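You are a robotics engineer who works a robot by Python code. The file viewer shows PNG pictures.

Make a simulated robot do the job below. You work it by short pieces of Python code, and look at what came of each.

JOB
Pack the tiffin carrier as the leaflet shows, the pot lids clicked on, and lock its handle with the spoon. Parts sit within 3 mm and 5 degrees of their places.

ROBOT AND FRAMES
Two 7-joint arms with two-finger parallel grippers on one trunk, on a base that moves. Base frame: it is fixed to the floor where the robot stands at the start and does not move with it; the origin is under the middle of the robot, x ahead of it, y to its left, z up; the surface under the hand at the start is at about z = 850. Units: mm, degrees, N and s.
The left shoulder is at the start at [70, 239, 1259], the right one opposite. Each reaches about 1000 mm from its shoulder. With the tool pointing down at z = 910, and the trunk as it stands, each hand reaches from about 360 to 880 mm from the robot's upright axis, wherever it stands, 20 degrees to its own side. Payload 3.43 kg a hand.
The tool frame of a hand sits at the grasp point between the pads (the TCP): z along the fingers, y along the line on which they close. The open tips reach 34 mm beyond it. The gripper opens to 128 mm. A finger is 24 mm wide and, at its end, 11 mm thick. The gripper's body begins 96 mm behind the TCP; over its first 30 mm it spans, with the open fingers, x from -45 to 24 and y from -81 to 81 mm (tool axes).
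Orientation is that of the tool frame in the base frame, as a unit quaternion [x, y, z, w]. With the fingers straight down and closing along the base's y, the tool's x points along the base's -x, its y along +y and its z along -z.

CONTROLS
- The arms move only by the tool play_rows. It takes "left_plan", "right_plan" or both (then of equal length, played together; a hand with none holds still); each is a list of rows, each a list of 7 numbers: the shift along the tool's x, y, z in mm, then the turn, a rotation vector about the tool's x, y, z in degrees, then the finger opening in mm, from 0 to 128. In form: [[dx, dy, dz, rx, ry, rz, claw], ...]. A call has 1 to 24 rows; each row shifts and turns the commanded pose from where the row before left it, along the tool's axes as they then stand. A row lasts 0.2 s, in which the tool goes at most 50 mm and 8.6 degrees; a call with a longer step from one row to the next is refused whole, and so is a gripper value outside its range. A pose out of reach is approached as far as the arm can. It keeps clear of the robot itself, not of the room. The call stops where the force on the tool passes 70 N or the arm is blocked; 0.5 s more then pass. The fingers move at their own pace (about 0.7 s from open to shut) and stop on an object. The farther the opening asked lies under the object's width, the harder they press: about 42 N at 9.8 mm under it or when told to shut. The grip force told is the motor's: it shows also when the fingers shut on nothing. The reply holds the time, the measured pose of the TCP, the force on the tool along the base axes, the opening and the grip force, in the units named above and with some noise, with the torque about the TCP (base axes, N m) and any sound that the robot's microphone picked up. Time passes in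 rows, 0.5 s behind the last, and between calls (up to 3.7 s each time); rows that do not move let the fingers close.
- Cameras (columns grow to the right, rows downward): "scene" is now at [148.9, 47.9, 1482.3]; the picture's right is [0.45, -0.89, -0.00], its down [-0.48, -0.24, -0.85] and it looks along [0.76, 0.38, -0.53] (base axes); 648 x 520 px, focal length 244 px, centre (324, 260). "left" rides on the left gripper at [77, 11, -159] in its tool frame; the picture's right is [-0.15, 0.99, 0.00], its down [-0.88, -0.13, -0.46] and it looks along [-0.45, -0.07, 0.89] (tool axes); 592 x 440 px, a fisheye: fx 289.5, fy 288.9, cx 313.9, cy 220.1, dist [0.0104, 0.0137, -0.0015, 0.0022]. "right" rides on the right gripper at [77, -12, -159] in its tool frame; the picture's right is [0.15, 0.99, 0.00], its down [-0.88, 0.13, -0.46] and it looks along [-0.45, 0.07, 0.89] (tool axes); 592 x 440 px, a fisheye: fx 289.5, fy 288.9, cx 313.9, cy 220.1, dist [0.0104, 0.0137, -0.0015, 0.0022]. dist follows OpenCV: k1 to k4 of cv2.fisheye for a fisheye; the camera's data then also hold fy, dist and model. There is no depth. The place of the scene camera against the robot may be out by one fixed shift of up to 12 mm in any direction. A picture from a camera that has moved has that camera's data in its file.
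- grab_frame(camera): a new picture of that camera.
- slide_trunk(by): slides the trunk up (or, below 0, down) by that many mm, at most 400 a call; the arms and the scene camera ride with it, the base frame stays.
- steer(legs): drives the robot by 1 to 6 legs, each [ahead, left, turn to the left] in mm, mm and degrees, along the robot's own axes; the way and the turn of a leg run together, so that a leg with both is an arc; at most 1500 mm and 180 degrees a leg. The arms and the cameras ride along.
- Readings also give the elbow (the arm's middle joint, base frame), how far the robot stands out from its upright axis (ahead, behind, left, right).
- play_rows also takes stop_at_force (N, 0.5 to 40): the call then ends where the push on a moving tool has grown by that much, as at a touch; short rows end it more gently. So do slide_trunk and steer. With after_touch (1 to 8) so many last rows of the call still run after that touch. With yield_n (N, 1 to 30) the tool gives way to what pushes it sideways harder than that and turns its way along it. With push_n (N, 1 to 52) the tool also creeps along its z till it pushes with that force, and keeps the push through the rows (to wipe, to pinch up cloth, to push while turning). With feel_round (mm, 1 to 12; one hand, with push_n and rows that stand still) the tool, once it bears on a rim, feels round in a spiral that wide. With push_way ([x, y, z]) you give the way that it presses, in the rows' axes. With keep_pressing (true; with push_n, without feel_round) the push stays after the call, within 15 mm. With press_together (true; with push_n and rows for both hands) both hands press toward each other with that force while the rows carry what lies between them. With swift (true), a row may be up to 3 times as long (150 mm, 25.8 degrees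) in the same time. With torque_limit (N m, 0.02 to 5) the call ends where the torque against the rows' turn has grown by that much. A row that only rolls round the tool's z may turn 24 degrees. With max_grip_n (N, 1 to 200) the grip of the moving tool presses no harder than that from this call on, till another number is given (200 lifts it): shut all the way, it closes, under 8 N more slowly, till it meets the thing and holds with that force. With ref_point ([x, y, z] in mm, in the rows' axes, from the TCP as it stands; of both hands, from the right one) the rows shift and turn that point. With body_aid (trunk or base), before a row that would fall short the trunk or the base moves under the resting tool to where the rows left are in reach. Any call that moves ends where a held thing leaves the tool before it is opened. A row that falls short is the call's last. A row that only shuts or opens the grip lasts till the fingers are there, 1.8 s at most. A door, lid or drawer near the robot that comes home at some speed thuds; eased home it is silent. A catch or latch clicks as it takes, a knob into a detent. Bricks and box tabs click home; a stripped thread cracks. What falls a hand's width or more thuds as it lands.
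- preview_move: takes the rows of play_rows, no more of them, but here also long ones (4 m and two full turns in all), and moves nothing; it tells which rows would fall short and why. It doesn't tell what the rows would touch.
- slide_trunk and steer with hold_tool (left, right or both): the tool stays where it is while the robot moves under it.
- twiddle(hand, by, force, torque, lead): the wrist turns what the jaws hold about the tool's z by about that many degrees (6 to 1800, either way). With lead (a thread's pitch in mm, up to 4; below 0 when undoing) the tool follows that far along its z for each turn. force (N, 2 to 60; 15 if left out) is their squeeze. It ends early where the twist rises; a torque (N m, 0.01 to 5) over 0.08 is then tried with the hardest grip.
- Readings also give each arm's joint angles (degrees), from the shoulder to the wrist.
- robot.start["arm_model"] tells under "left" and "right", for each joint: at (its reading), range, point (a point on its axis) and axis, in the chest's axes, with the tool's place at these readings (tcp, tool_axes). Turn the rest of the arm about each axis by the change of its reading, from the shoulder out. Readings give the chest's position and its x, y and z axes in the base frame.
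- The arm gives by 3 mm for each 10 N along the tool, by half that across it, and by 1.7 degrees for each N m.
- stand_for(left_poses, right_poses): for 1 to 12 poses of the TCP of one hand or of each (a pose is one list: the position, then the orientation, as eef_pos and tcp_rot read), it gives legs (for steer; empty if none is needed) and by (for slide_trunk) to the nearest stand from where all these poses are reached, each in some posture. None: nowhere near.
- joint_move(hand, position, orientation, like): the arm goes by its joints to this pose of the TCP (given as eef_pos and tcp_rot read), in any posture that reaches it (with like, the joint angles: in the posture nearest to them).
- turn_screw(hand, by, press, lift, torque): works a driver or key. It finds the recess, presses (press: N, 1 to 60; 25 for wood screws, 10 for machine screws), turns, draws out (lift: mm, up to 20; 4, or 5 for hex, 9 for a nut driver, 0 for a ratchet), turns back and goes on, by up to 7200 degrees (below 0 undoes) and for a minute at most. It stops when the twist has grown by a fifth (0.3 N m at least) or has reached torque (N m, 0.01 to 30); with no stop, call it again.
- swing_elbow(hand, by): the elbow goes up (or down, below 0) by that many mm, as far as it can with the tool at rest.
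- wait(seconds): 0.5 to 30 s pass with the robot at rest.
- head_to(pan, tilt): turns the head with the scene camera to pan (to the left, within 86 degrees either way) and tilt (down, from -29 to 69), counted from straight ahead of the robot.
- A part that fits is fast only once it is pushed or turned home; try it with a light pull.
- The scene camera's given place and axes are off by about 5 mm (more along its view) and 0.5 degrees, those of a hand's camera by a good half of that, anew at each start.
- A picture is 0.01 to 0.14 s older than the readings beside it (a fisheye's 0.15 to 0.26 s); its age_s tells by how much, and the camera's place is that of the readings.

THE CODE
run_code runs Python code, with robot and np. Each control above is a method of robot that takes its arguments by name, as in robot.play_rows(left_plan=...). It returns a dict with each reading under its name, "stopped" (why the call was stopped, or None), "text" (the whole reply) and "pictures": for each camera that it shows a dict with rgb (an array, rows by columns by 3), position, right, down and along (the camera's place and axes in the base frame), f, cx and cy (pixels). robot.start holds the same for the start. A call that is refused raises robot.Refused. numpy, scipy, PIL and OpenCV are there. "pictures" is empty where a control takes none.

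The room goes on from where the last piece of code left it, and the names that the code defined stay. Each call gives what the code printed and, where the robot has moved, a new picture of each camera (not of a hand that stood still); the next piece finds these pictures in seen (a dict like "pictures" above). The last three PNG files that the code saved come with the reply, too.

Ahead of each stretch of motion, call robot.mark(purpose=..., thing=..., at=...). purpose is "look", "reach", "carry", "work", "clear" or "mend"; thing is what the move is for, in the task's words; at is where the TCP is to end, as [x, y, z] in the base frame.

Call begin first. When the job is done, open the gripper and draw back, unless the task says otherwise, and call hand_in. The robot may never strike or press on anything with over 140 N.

Request:
begin()

```text
The code runs in /workdir/runs/start0.
time_s: 0.0
left_eef_pos: [614.2, 381.2, 1195.4]
left_tcp_rot: [0.0, 1.0, -0.001, -0.001]
left_force: [0.4, 0.4, 0.1]
left_moment: [0.0, -0.01, -0.01]
left_grip_width: 128.2
left_gripper_force: 0.0
left_joint angles: [93.4, 51.5, -67.1, 91.8, 93.1, -115.3, 41.3]
left_elbow: [358.5, 558.3, 1290.7]
right_eef_pos: [728.1, -72.5, 1165.8]
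right_tcp_rot: [0.001, 1.0, 0.0, 0.0]
right_force: [-0.8, -0.5, 0.6]
right_moment: [0.0, 0.02, -0.05]
right_grip_width: 128.1
right_gripper_force: 0.0
right_joint angles: [98.0, 13.1, -80.1, 63.0, -88.5, 103.8, -129.2]
right_elbow: [490.5, -303.4, 1321.7]
trunk travel left (down, up): [-739.0, 201.0]
robot x, y, heading: [0.6, -0.7, -0.1]
stands out: [783.0, 299.0, 641.0, 384.0]
chest position: [5.7, 1.3, 1257.7]
chest axes: [[1.0, 0.0, -0.0048], [0.0, 1.0, -0.0013], [0.0048, 0.0013, 1.0]]
head pan, tilt: [26.7, 32.0]
at 0 s; pictures: scene, right, left
```

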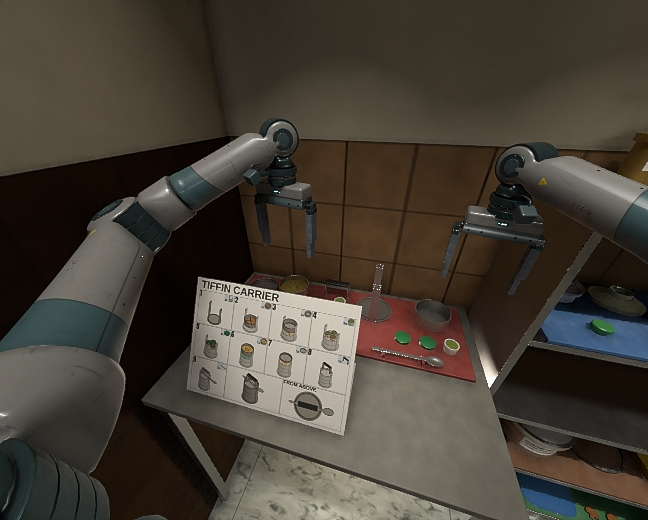

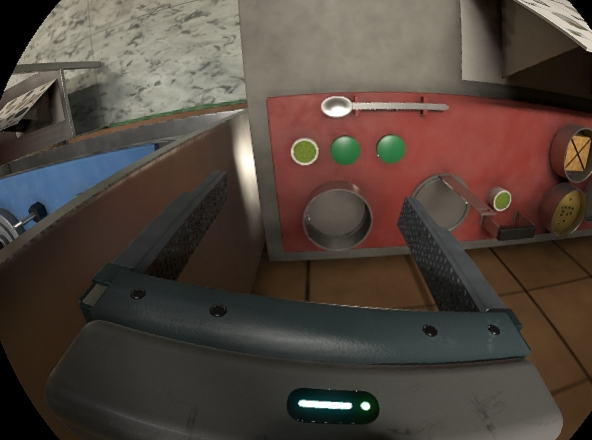

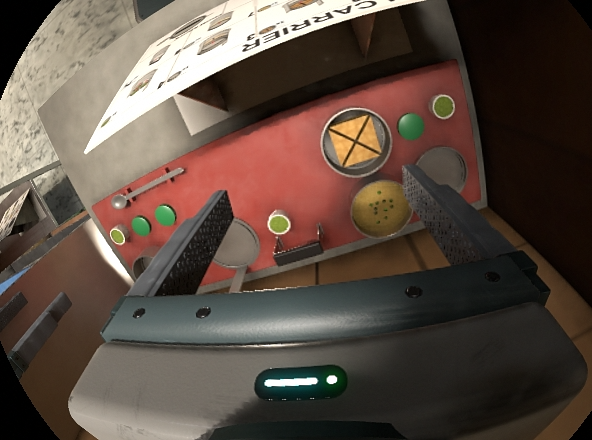

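```python
from PIL import Image
import cv2, json
print(robot.start.keys())
print(robot.start['text'])
P=robot.start['pictures']
for k,v in P.items():
    print(k,{a:b for a,b in v.items() if a!='rgb'})
def crop(p,box,s,name):
    im=Image.fromarray(p['rgb'] if isinstance(p,dict) else p).crop(box)
    im=im.resize((int(im.width*s),int(im.height*s)),Image.LANCZOS); im.save(name); return im
crop(P['scene'],(175,265,375,445),6,'a.png')
crop(P['scene'],(230,250,490,395),5,'b.png')
print(robot.start['arm_model'])
print([m for m in dir(robot) if not m.startswith('_')])
```

```text
dict_keys(['stopped', 'text', 'time_s', 'left_eef_pos', 'left_tcp_rot', 'left_force', 'left_moment', 'left_grip_width', 'left_gripper_force', 'left_joint angles', 'left_elbow', 'right_eef_pos', 'right_tcp_rot', 'right_force', 'right_moment', 'right_grip_width', 'right_gripper_force', 'right_joint angles', 'right_elbow', 'trunk travel left (down, up)', 'robot x, y, heading', 'stands out', 'chest position', 'chest axes', 'head pan, tilt', 'pictures', 'arm_model'])
time_s: 0.0
left_eef_pos: [614.2, 381.2, 1195.4]
left_tcp_rot: [0.0, 1.0, -0.001, -0.001]
left_force: [0.4, 0.4, 0.1]
left_moment: [0.0, -0.01, -0.01]
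left_grip_width: 128.2
left_gripper_force: 0.0
left_joint angles: [93.4, 51.5, -67.1, 91.8, 93.1, -115.3, 41.3]
left_elbow: [358.5, 558.3, 1290.7]
right_eef_pos: [728.1, -72.5, 1165.8]
right_tcp_rot: [0.001, 1.0, 0.0, 0.0]
right_force: [-0.8, -0.5, 0.6]
right_moment: [0.0, 0.02, -0.05]
right_grip_width: 128.1
right_gripper_force: 0.0
right_joint angles: [98.0, 13.1, -80.1, 63.0, -88.5, 103.8, -129.2]
right_elbow: [490.5, -303.4, 1321.7]
trunk travel left (down, up): [-739.0, 201.0]
robot x, y, heading: [0.6, -0.7, -0.1]
stands out: [783.0, 299.0, 641.0, 384.0]
chest position: [5.7, 1.3, 1257.7]
chest axes: [[1.0, 0.0, -0.0048], [0.0, 1.0, -0.0013], [0.0048, 0.0013, 1.0]]
head pan, tilt: [26.7, 32.0]
scene {'position': array([ 148.9,   47.9, 1482.3]), 'right': array([ 0.4487, -0.8937, -0.001 ]), 'down': array([-0.4782, -0.2391, -0.8451]), 'along': array([ 0.755 ,  0.3796, -0.5346]), 'f': 244.2, 'cx': 324.0, 'cy': 260.0, 'age_s': 0.088}
right {'position': array([ 650.3,  -83. , 1323.9]), 'right': array([-0.1456,  0.9893, -0.0011]), 'down': array([0.8808, 0.1302, 0.4554]), 'along': array([ 0.4506,  0.0654, -0.8903]), 'f': 289.5, 'cx': 313.9, 'cy': 220.1, 'fy': 288.9, 'dist': array([ 0.0104,  0.0137, -0.0015,  0.0022]), 'model': 'fisheye', 'age_s': 0.234}
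left {'position': array([ 538.4,  393.7, 1355.3]), 'right': array([ 0.1471,  0.9892, -0.0014]), 'down': array([ 0.8807, -0.1303,  0.4554]), 'along': array([ 0.4503, -0.0682, -0.8902]), 'f': 289.5, 'cx': 313.9, 'cy': 220.1, 'fy': 288.9, 'dist': array([ 0.0104,  0.0137, -0.0015,  0.0022]), 'model': 'fisheye', 'age_s': 0.231}
{'left': {'at': [93.44, 51.55, -67.14, 91.77, 93.09, -115.3, 41.34], 'range': [[-66.0, 170.0], [-23.0, 147.0], [-147.0, 147.0], [2.0, 144.0], [-164.0, 164.0], [-115.0, 115.0], [-172.0, 172.0]], 'point': [[64.0, 161.7, 0.9], [64.0, 237.8, 1.0], [143.7, 338.5, 6.3], [352.5, 554.6, 32.8], [446.2, 515.2, 81.1], [600.8, 378.4, 180.1], [601.2, 378.5, 125.1]], 'axis': [[0.0, -1.0, -0.0013], [-0.0647, -0.0013, 0.9979], [-0.6206, -0.7831, -0.0413], [0.3632, -0.2404, -0.9001], [-0.6754, 0.5975, -0.4321], [-0.6604, -0.7509, -0.0061], [-0.008, -0.0011, 1.0]], 'slides': [False, False, False, False, False, False, False], 'tcp': [602.7, 378.7, -55.9], 'tool_axes': [[-1.0, -0.0003, -0.008], [-0.0003, 1.0, 0.0011], [0.008, 0.0011, -1.0]]}, 'right': {'at': [97.96, 13.09, -80.08, 62.97, -88.48, 103.78, -129.2], 'range': [[-66.0, 170.0], [-23.0, 147.0], [-147.0, 147.0], [2.0, 144.0], [-164.0, 164.0], [-115.0, 115.0], [-172.0, 172.0]], 'point': [[64.0, -164.9, 0.5], [64.0, -241.0, 0.4], [187.9, -270.2, 18.3], [483.3, -306.9, 66.7], [574.4, -246.7, 94.1], [714.7, -74.8, 150.1], [715.2, -74.7, 95.1]], 'axis': [[0.0, -1.0, -0.0013], [0.1433, 0.0013, -0.9897], [0.9639, -0.2267, 0.1393], [-0.1798, -0.1691, 0.9691], [0.6128, 0.7514, 0.2448], [-0.774, 0.6331, -0.0058], [0.0088, 0.0015, -1.0]], 'slides': [False, False, False, False, False, False, False], 'tcp': [716.8, -74.4, -85.9], 'tool_axes': [[-1.0, 0.0014, -0.0088], [0.0014, 1.0, 0.0015], [0.0088, 0.0015, -1.0]]}}
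['Refused', 'start']
at 0 s; pictures: a.png, b.png
```

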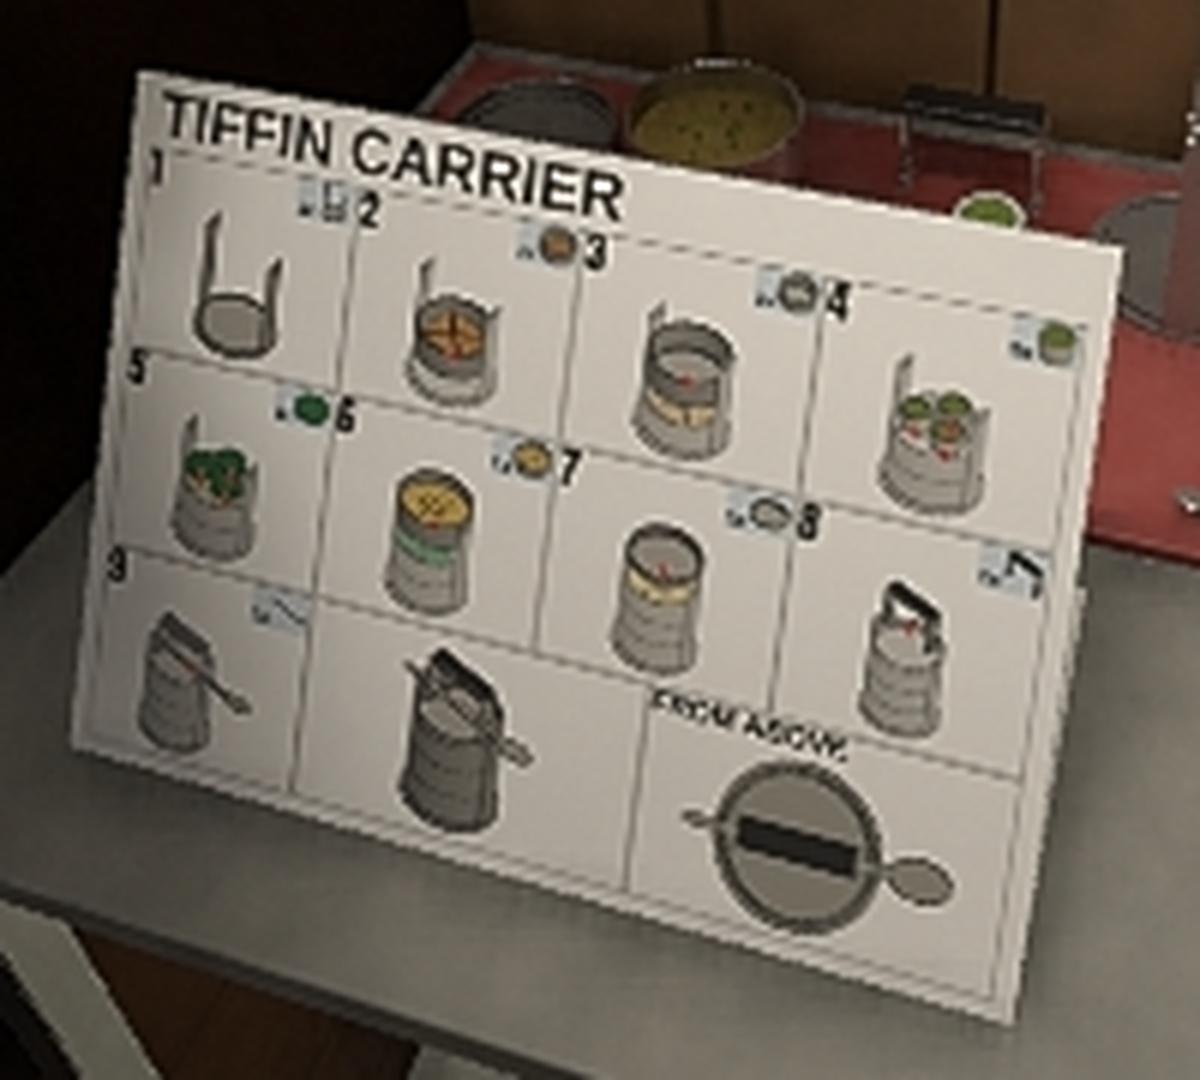

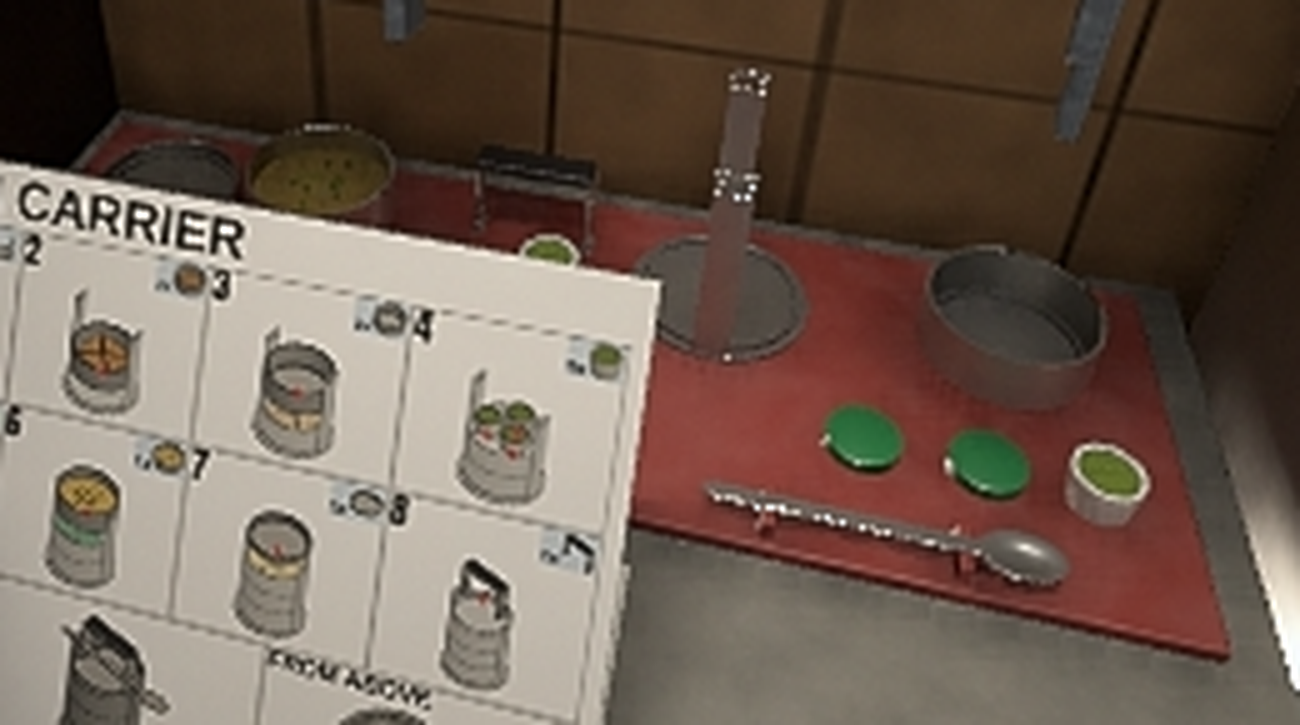

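```python
def grab(cam,n=1):
    acc=[];
    for i in range(n):
        r=robot.grab_frame(camera=cam); p=r['pictures'][cam]; acc.append(p['rgb'].astype(np.float32))
    p=dict(p); p['rgb']=np.clip(np.mean(acc,0)+.5,0,255).astype(np.uint8); p['all']=acc
    return p
S0=grab('scene',6);L0=grab('left',6);R0=grab('right',6)
print(np.std(S0['all'],0).mean(),np.std(L0['all'],0).mean())
r=robot.grab_frame(camera='scene');print(r['text'])
crop(R0,(255,80,592,275),4.5,'a.png')
crop(L0,(200,50,500,300),4.5,'b.png')
H=cv2.getPerspectiveTransform(np.float32([[198,277],[362,305.5],[344,435],[187,389.5]]),np.float32([[0,0],[1500,0],[1500,1150],[0,1150]]))
Image.fromarray(cv2.warpPerspective(S0['rgb'],H,(1500,1150),flags=cv2.INTER_CUBIC)).save('c.png')
```

```text
0.66118896 3.1409209
taken
at 0 s; pictures: a.png, b.png, c.png
```

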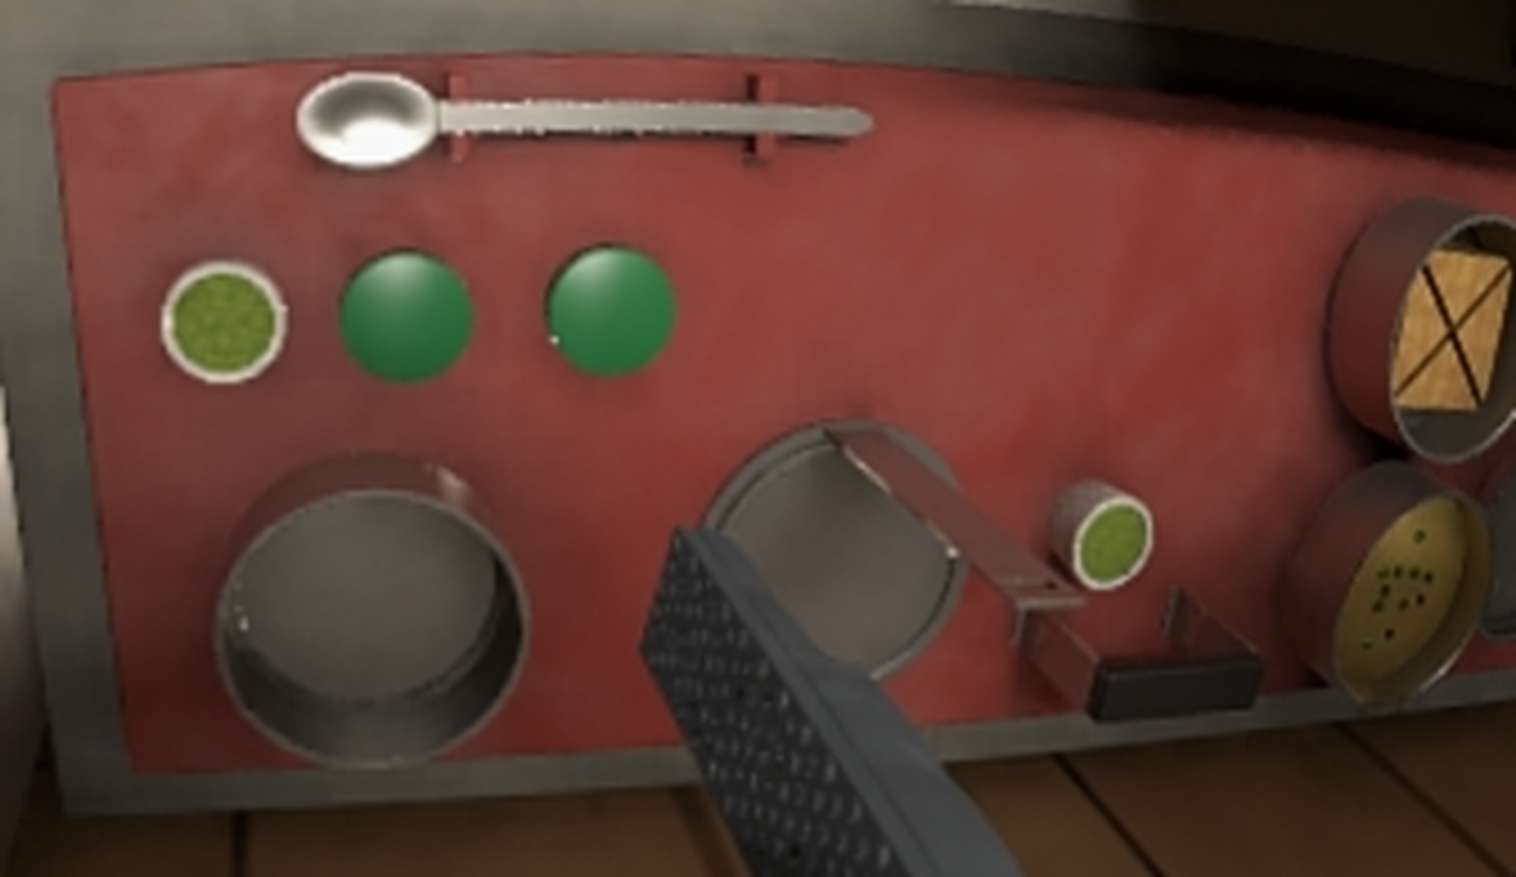

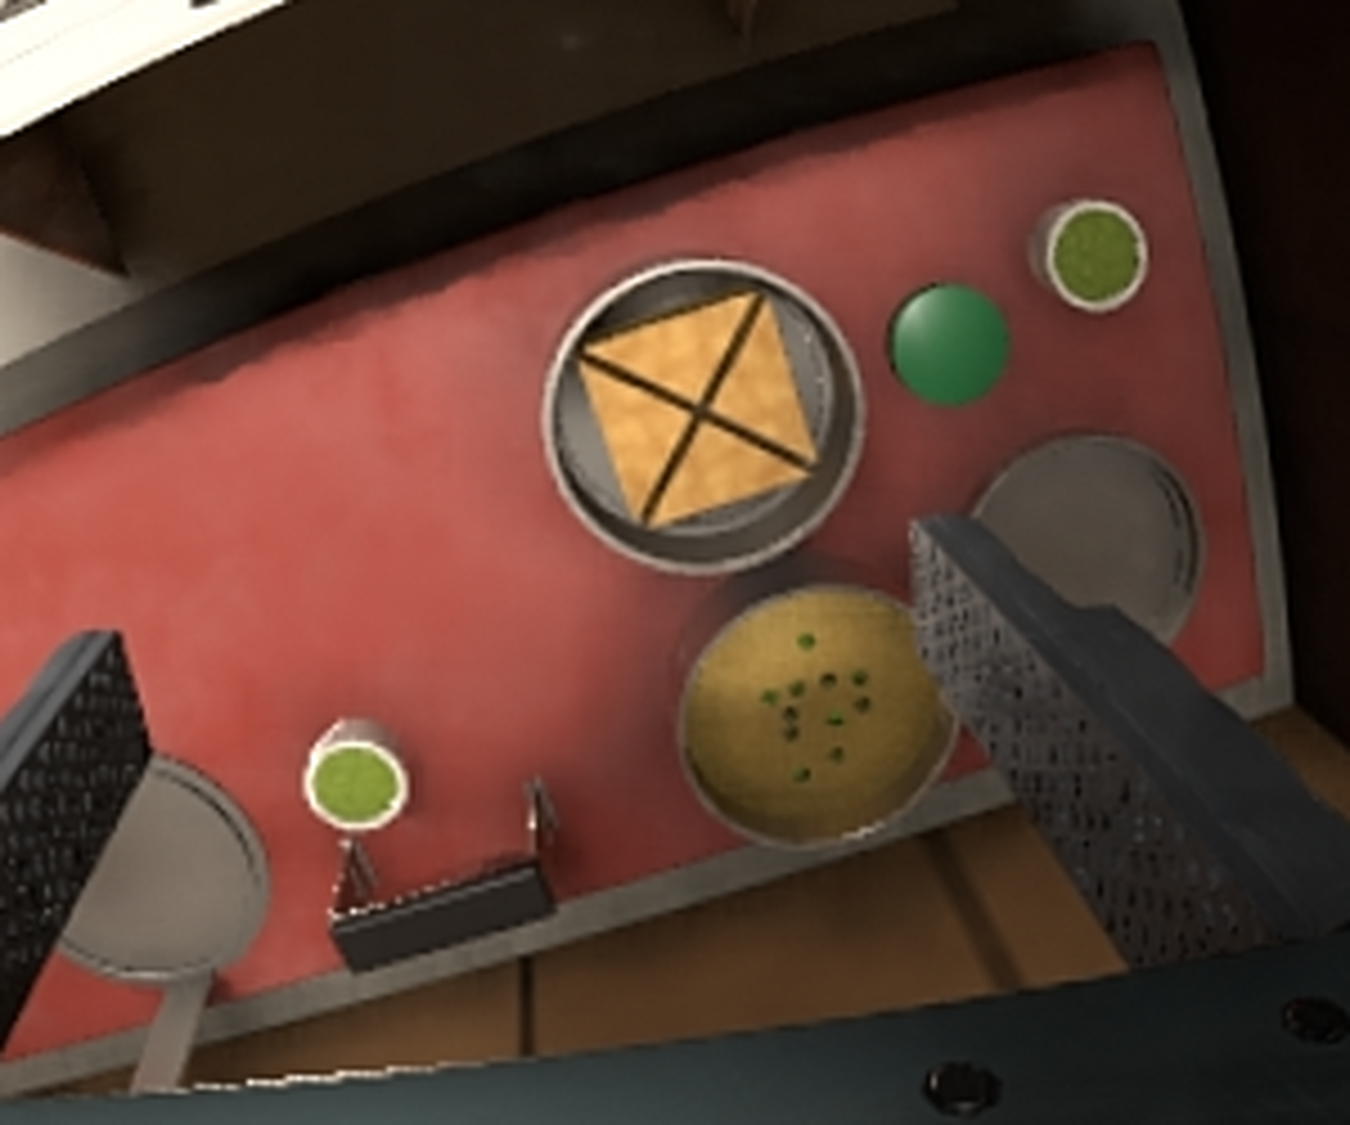

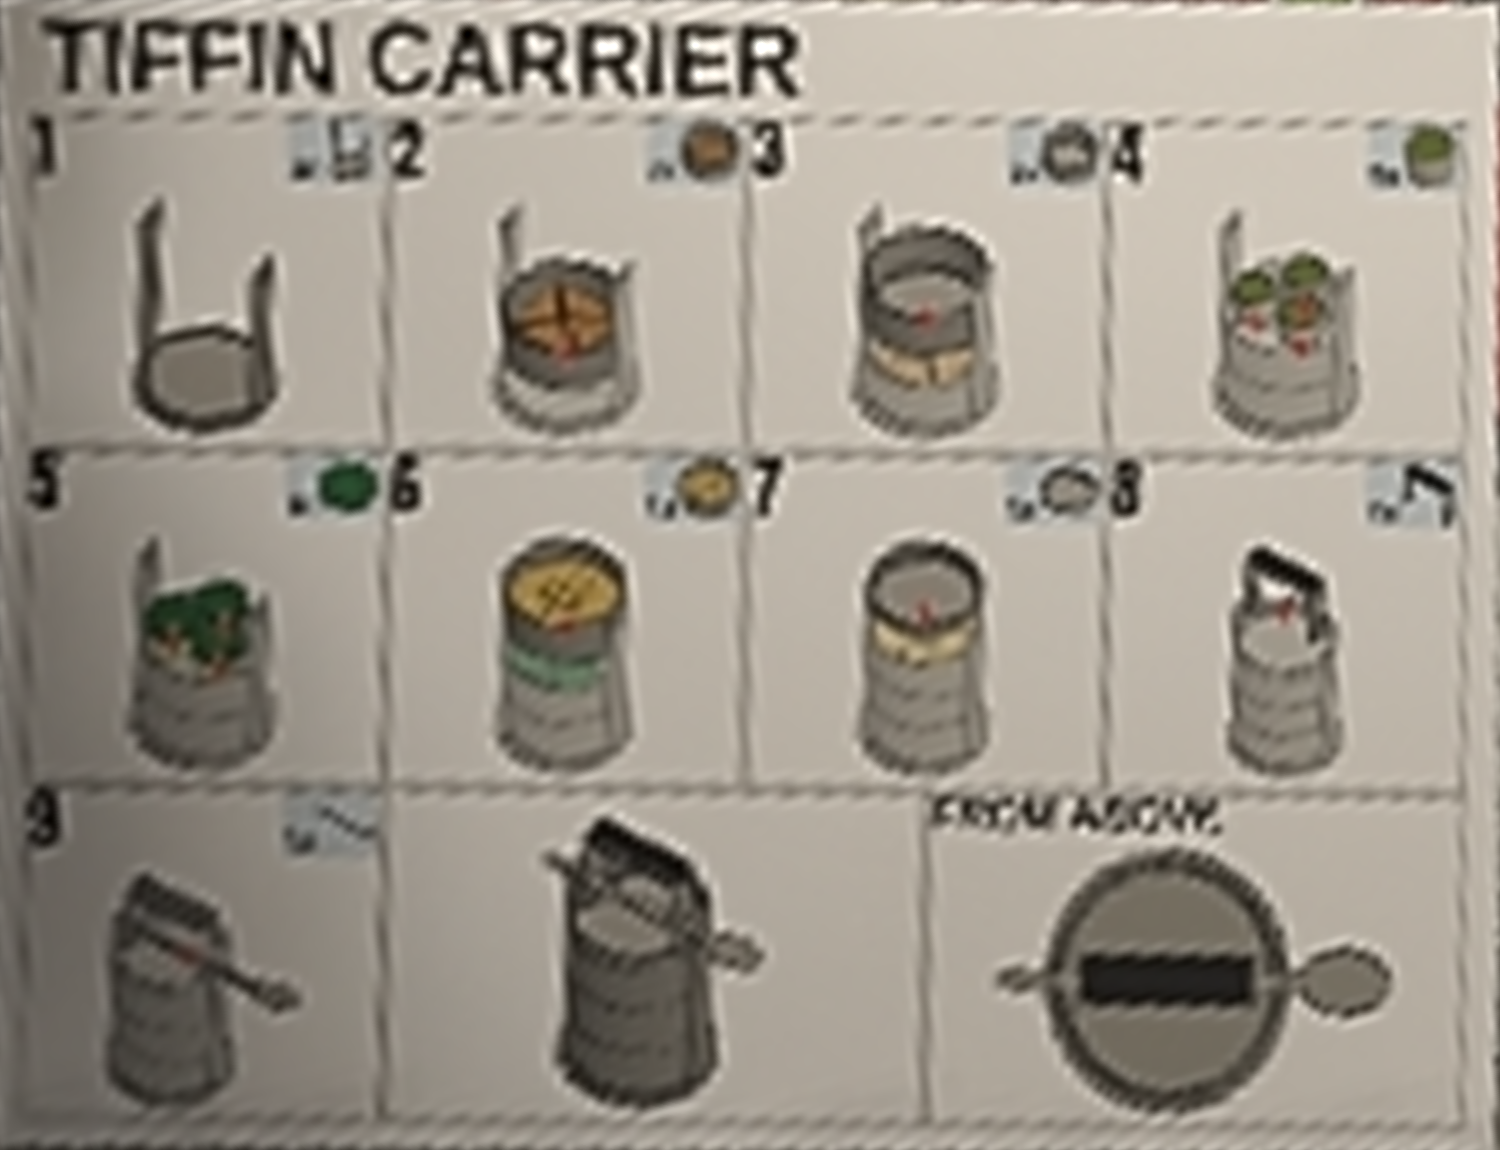

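```python
from scipy.spatial.transform import Rotation as Rot
from scipy.optimize import least_squares
np.set_printoptions(precision=2,suppress=True,linewidth=150)
def camR(p):
    R=np.array([p['right'],p['down'],p['along']],float); u,s,vt=np.linalg.svd(R); return u@vt
def proj(p,X):
    X=np.asarray(X,float); c=(X-p['position'])@camR(p).T
    if p.get('model')=='fisheye':
        r=np.hypot(c[...,0],c[...,1]); th=np.arctan2(r,c[...,2]); k=p['dist']
        td=th*(1+k[0]*th**2+k[1]*th**4+k[2]*th**6+k[3]*th**8); s=td/np.maximum(r,1e-9)
        return np.stack([p['f']*c[...,0]*s+p['cx'],p['fy']*c[...,1]*s+p['cy']],-1)
    return np.stack([p['f']*c[...,0]/c[...,2]+p['cx'],p['f']*c[...,1]/c[...,2]+p['cy']],-1)
def ray(p,uv):
    uv=np.asarray(uv,float)
    if p.get('model')=='fisheye':
        x=(uv[...,0]-p['cx'])/p['f'];y=(uv[...,1]-p['cy'])/p['fy'];td=np.hypot(x,y);th=td.copy();k=p['dist']
        for i in range(20): th=td/(1+k[0]*th**2+k[1]*th**4+k[2]*th**6+k[3]*th**8)
        s=np.sin(th)/np.maximum(td,1e-9); d=np.stack([x*s,y*s,np.cos(th)],-1)
    else:
        d=np.stack([(uv[...,0]-p['cx'])/p['f'],(uv[...,1]-p['cy'])/p['f'],np.ones(uv.shape[:-1])],-1); d/=np.linalg.norm(d,axis=-1,keepdims=True)
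    return d@camR(p)
def onz(p,uv,z):
    d=ray(p,uv); t=(z-p['position'][2])/d[...,2]; return p['position']+d*t[...,None]
def tri(obs):
    A=np.zeros((3,3));b=np.zeros(3)
    for p,uv in obs:
        d=ray(p,uv);M=np.eye(3)-np.outer(d,d);A+=M;b+=M@p['position']
    X=np.linalg.solve(A,b); return X,[np.round(proj(p,X)-uv,1) for p,uv in obs]
# pixel coords: continuous with pixel i spanning [i,i+1)
def ortho(p,z,c,half,s,yaw=0,name=None,grid=50,gain=1):
    # up = direction yaw (deg) ; left = yaw+90
    hw,hh=half if hasattr(half,'__len__') else (half,half)
    W=int(2*hw*s);Hh=int(2*hh*s); a=np.radians(yaw); f=np.array([np.cos(a),np.sin(a)]); l=np.array([-f[1],f[0]])
    jj,ii=np.meshgrid(np.arange(W)+.5,np.arange(Hh)+.5)
    xy=np.array(c[:2])+((Hh/2-ii)/s)[...,None]*f+((W/2-jj)/s)[...,None]*l
    uv=proj(p,np.concatenate([xy,np.full((Hh,W,1),z)],-1)).astype(np.float32)-.5
    im=cv2.remap(p['rgb'],uv[...,0],uv[...,1],cv2.INTER_CUBIC)
    im=np.clip(im*float(gain),0,255).astype(np.uint8)
    if grid:
        R=max(hw,hh)*1.5
        for gx in np.arange(np.floor((c[0]-R)/grid)*grid,c[0]+R,grid):
            for gy in np.arange(np.floor((c[1]-R)/grid)*grid,c[1]+R,grid):
                d=np.array([gx,gy])-c[:2]; q=(int(W/2-d@l*s),int(Hh/2-d@f*s))
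                cv2.drawMarker(im,q,(0,255,255),cv2.MARKER_CROSS,7,1)
                if gx%(2*grid)==0 and gy%(2*grid)==0: cv2.putText(im,f'{gx:.0f},{gy:.0f}',(q[0]+3,q[1]-3),0,.4,(0,255,255),1)
    if name: Image.fromarray(im).save(name)
    return im
fR=lambda x,y:np.array([255+x/4.5,80+y/4.5]); fL=lambda x,y:np.array([200+x/4.5,50+y/4.5]); fS=lambda x,y:np.array([230+x/5,250+y/5])
print('potmid',tri([(R0,fR(1113,541)),(L0,fL(356,785)),(S0,fS(549,254))]))
print('potmid',tri([(R0,fR(1113,541)),(L0,fL(356,785))]))
print('bread',tri([(R0,fR(1452,331)),(L0,fL(702,411))]))
print('pea',tri([(R0,fR(1420,537)),(L0,fL(807,641))]))
print('potR',tri([(R0,fR(224,322)),(S0,fS(1109,470)),(L0,[118.5,236.5])]))
print('lid1',tri([(R0,fR(406,316)),(S0,fS(988,462)),(L0,[141.5,226.5])]))
print('lid2',tri([(R0,fR(612,311)),(S0,fS(863,436)),(L0,[165.5,215.5])]))
print('matc',tri([(R0,fR(53,80)),(S0,fS(1229,655)),(L0,[92,207])]))
print('leaf TR',tri([(S0,[362,305.5]),(L0,[85,153])]))
ortho(L0,855,[680,250],(480,300),1.5,0,'a.png')
ortho(R0,855,[680,100],(480,300),1.5,0,'b.png')
ortho(S0,850,[550,200],(600,450),1.2,0,'c.png');
```

```text
potmid (array([775.35, 295.5 , 885.1 ]), [array([-0. , -1.4]), array([ 1.4, -0.4]), array([ 0.8, -0.6])])
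potmid (array([775.77, 293.53, 888.13]), [array([-0. , -0.7]), array([0.2, 0.7])])
bread (array([640.75, 446.61, 896.5 ]), [array([ 0. , -0.6]), array([0.2, 0.7])])
pea (array([735.68, 478.75, 897.02]), [array([-0. , -0.9]), array([0.3, 1.1])])
potR (array([755.9 , -80.56, 878.77]), [array([ 1.1, -1.2]), array([ 1.5, -0.5]), array([ 1.1, -0.3])])
lid1 (array([747.55, -16.53, 861.3 ]), [array([ 0.7, -1.5]), array([ 1.5, -0.8]), array([ 1.4, -0.6])])
lid2 (array([731.49,  57.55, 862.89]), [array([ 0.4, -1.7]), array([ 1.3, -0.7]), array([ 1.6, -0.4])])
matc (array([ 681.56, -152.58,  850.37]), [array([ 1.5, -0.9]), array([ 2.2, -0.6]), array([ 1.2, -0.8])])
leaf TR (array([ 545.6 ,  151.64, 1112.32]), [array([ 1. , -0.8]), array([ 1.3, -2.4])])
at 0 s; pictures: a.png, b.png, c.png
```

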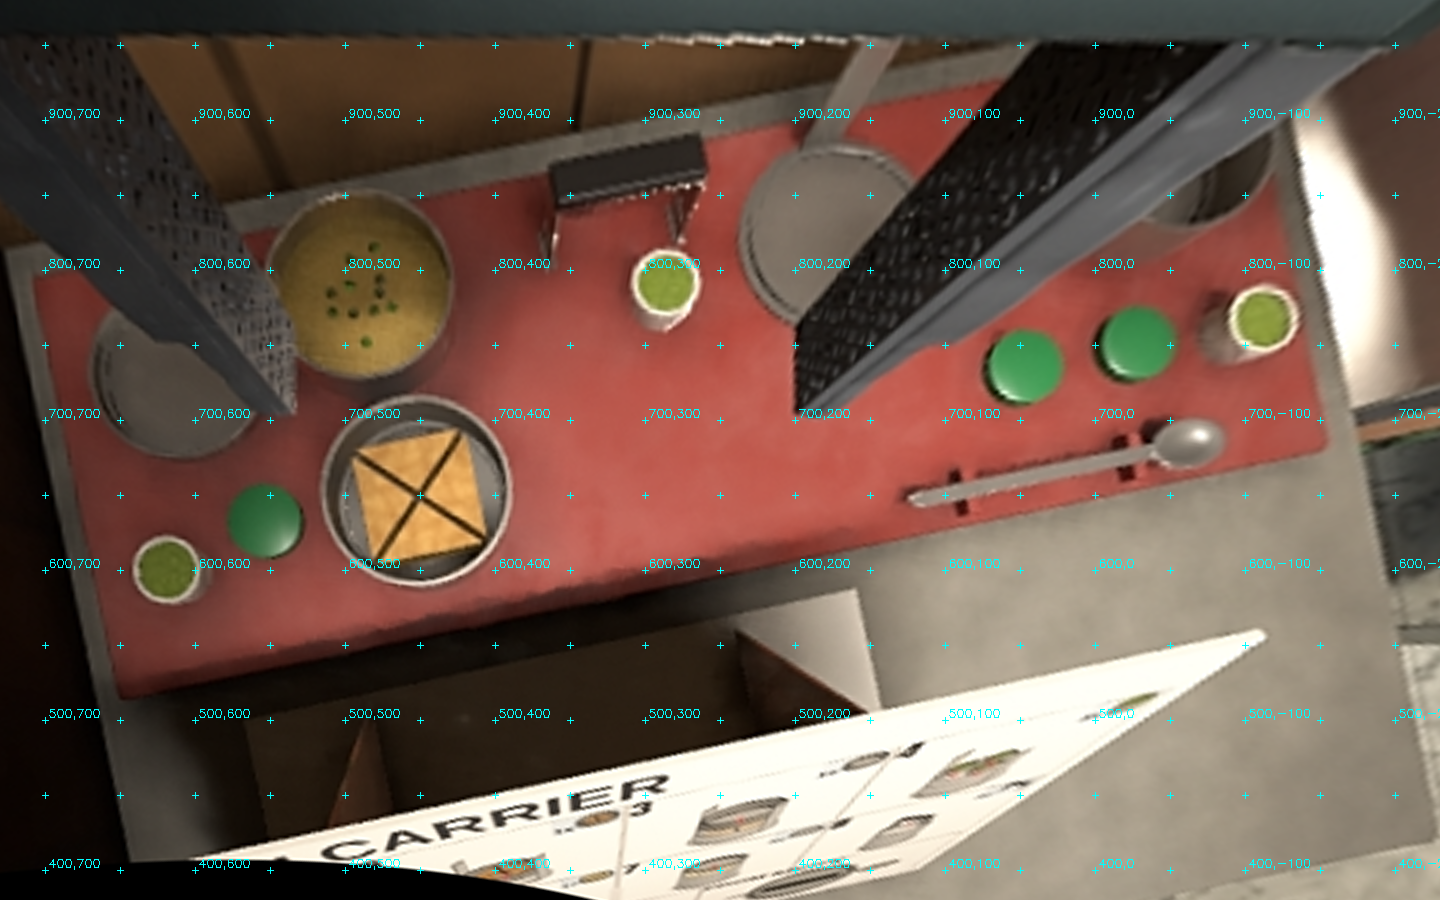

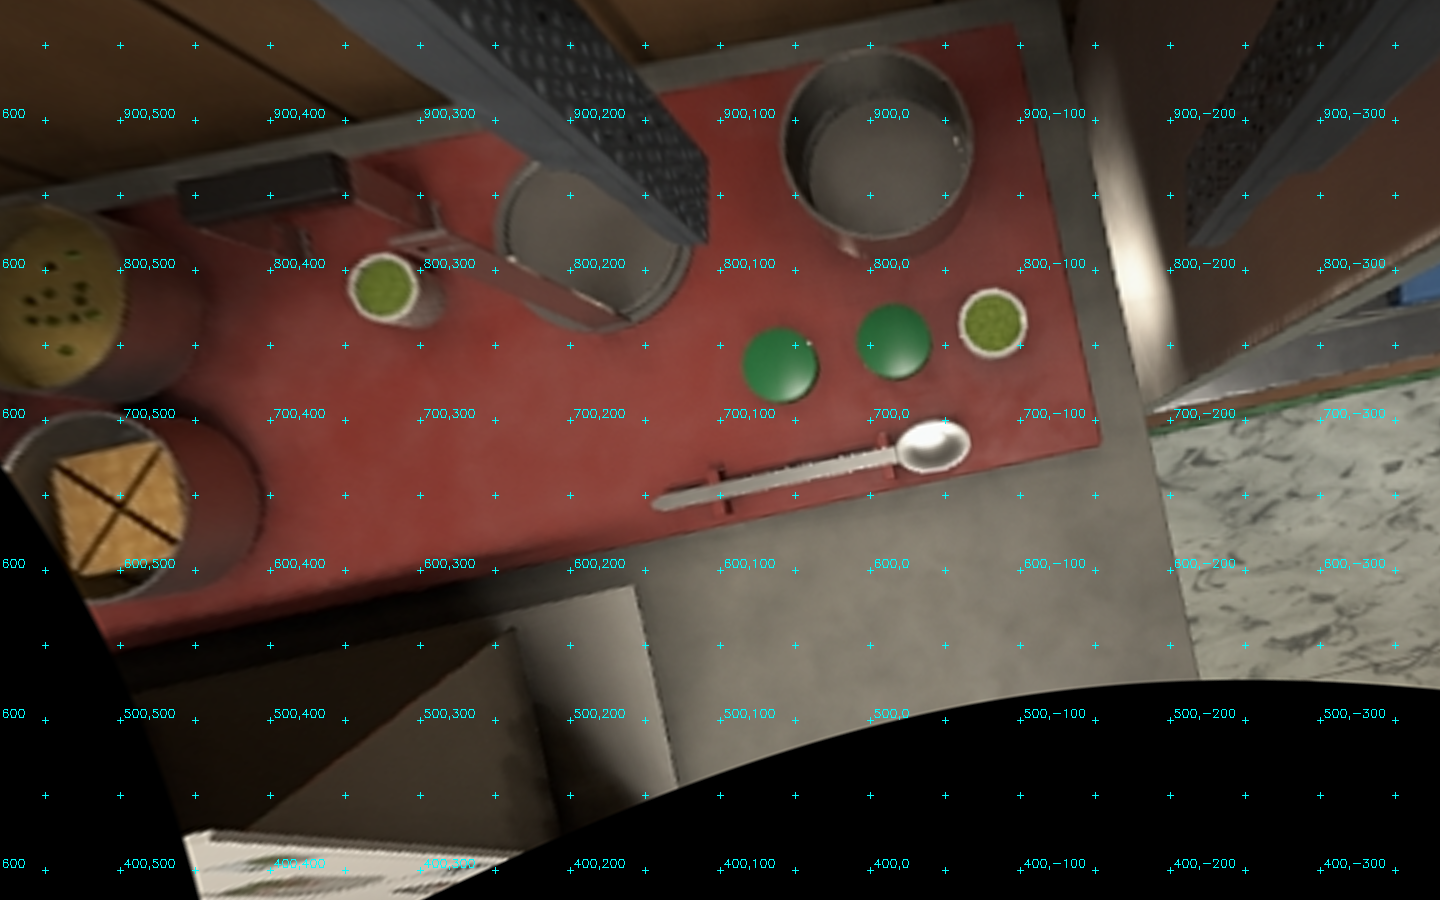

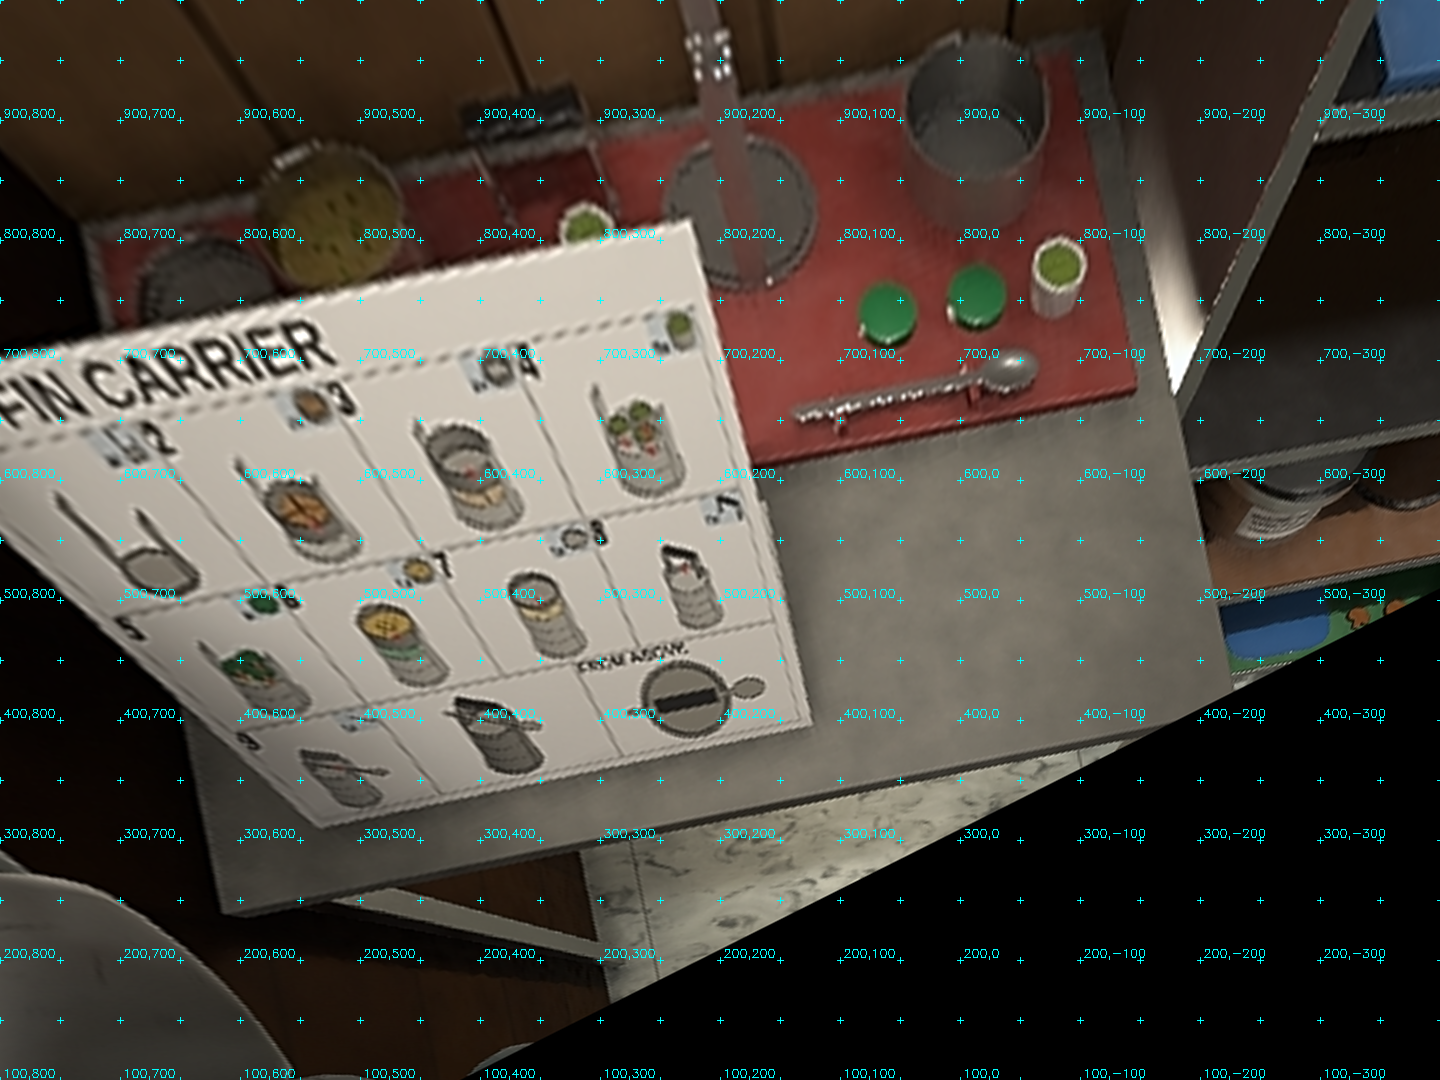

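```python
A=np.radians(11.5); U=np.array([np.cos(A),np.sin(A),0]); V=np.array([-np.sin(A),np.cos(A),0]); Z=np.array([0,0,1.])
T=np.array([U,V,Z])
uvz=lambda X:np.asarray(X,float)@T.T
xyz=lambda Q:np.asarray(Q,float)@T
def onplane(p,uv,n,d0):
    d=ray(p,uv); t=(d0-p['position']@n)/(d@n); return p['position']+d*np.asarray(t)[...,None]
print('mat corners',uvz(onz(L0,fL(1152,42),854)),uvz(onz(L0,fL(1263,678),854)),uvz(onz(R0,fR(53,80),854)),uvz(onz(R0,fR(131,773),854)))
print('table back',uvz(onz(L0,fL(1296,706),850)),uvz(onz(R0,fR(68,815),850)),uvz(onz(L0,fL(527,955),850)),uvz(onz(R0,fR(1057,755),850)))
uw=940
for q in [(205,0),(216,70),(228,137),(232,137),(300,140),(500,147),(244,215),(254,272)]:
    print(q,uvz(onplane(S0,q,U,uw)))
zt=onplane(S0,(228,137),U,uw)[2]
for q in [(0,178),(100,160),(200,142)]: print(q,uvz(onz(S0,q,zt)))
for q in [(208,519),(246,441)]: print('floor',q,uvz(onz(S0,q,0)))
print('elbow',uvz(robot.start['left_elbow']))
print('table front',uvz(onz(S0,(141,401),850)),uvz(onz(S0,(480,515),850)))
print('leaf',uvz(onz(S0,(187,389.5),850)),uvz(onz(S0,(344,435),850)),uvz(onz(S0,(198,277),1112)),uvz(onz(S0,(362,305.5),1112)))
g=lambda im,ga=.55:(255*(im/255.)**ga).astype(np.uint8)
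crop(g(S0['rgb']),(0,0,648,520),2.2,'a.png');crop(g(L0['rgb']),(0,0,592,440),2.2,'b.png');crop(g(R0['rgb']),(0,0,592,440),2.2,'c.png')
```

```text
mat corners [632.96 533.74 854.  ] [923.02 535.23 854.  ] [ 638.61 -287.31  854.  ] [ 926.82 -286.28  854.  ]
table back [946.88 554.67 850.  ] [ 950.72 -317.8   850.  ] [946.27 161.47 850.  ] [952.76 161.4  850.  ]
(205, 0) [ 940.    549.55 1714.05]
(216, 70) [ 940.    556.03 1570.14]
(228, 137) [ 940.    558.36 1394.74]
(232, 137) [ 940.    543.29 1395.11]
(300, 140) [ 940.    306.43 1392.64]
(500, 147) [ 940.   -241.45 1391.22]
(244, 215) [ 940.    552.92 1122.3 ]
(254, 272) [940.   556.21 850.62]
(0, 178) [ 380.74  560.76 1394.74]
(100, 160) [ 522.76  560.33 1394.74]
(200, 142) [ 804.54  559.48 1394.74]
floor (208, 519) [304.47 569.14   0.  ]
floor (246, 441) [601.66 562.29   0.  ]
elbow [ 462.61  475.62 1290.7 ]
table front [354.41 552.24 850.  ] [ 353.26 -223.69  850.  ]
leaf [409.79 460.98 850.  ] [414.41  41.01 850.  ] [ 558.08  460.55 1112.  ] [ 562.03   41.54 1112.  ]
at 0 s; pictures: a.png, b.png, c.png
```

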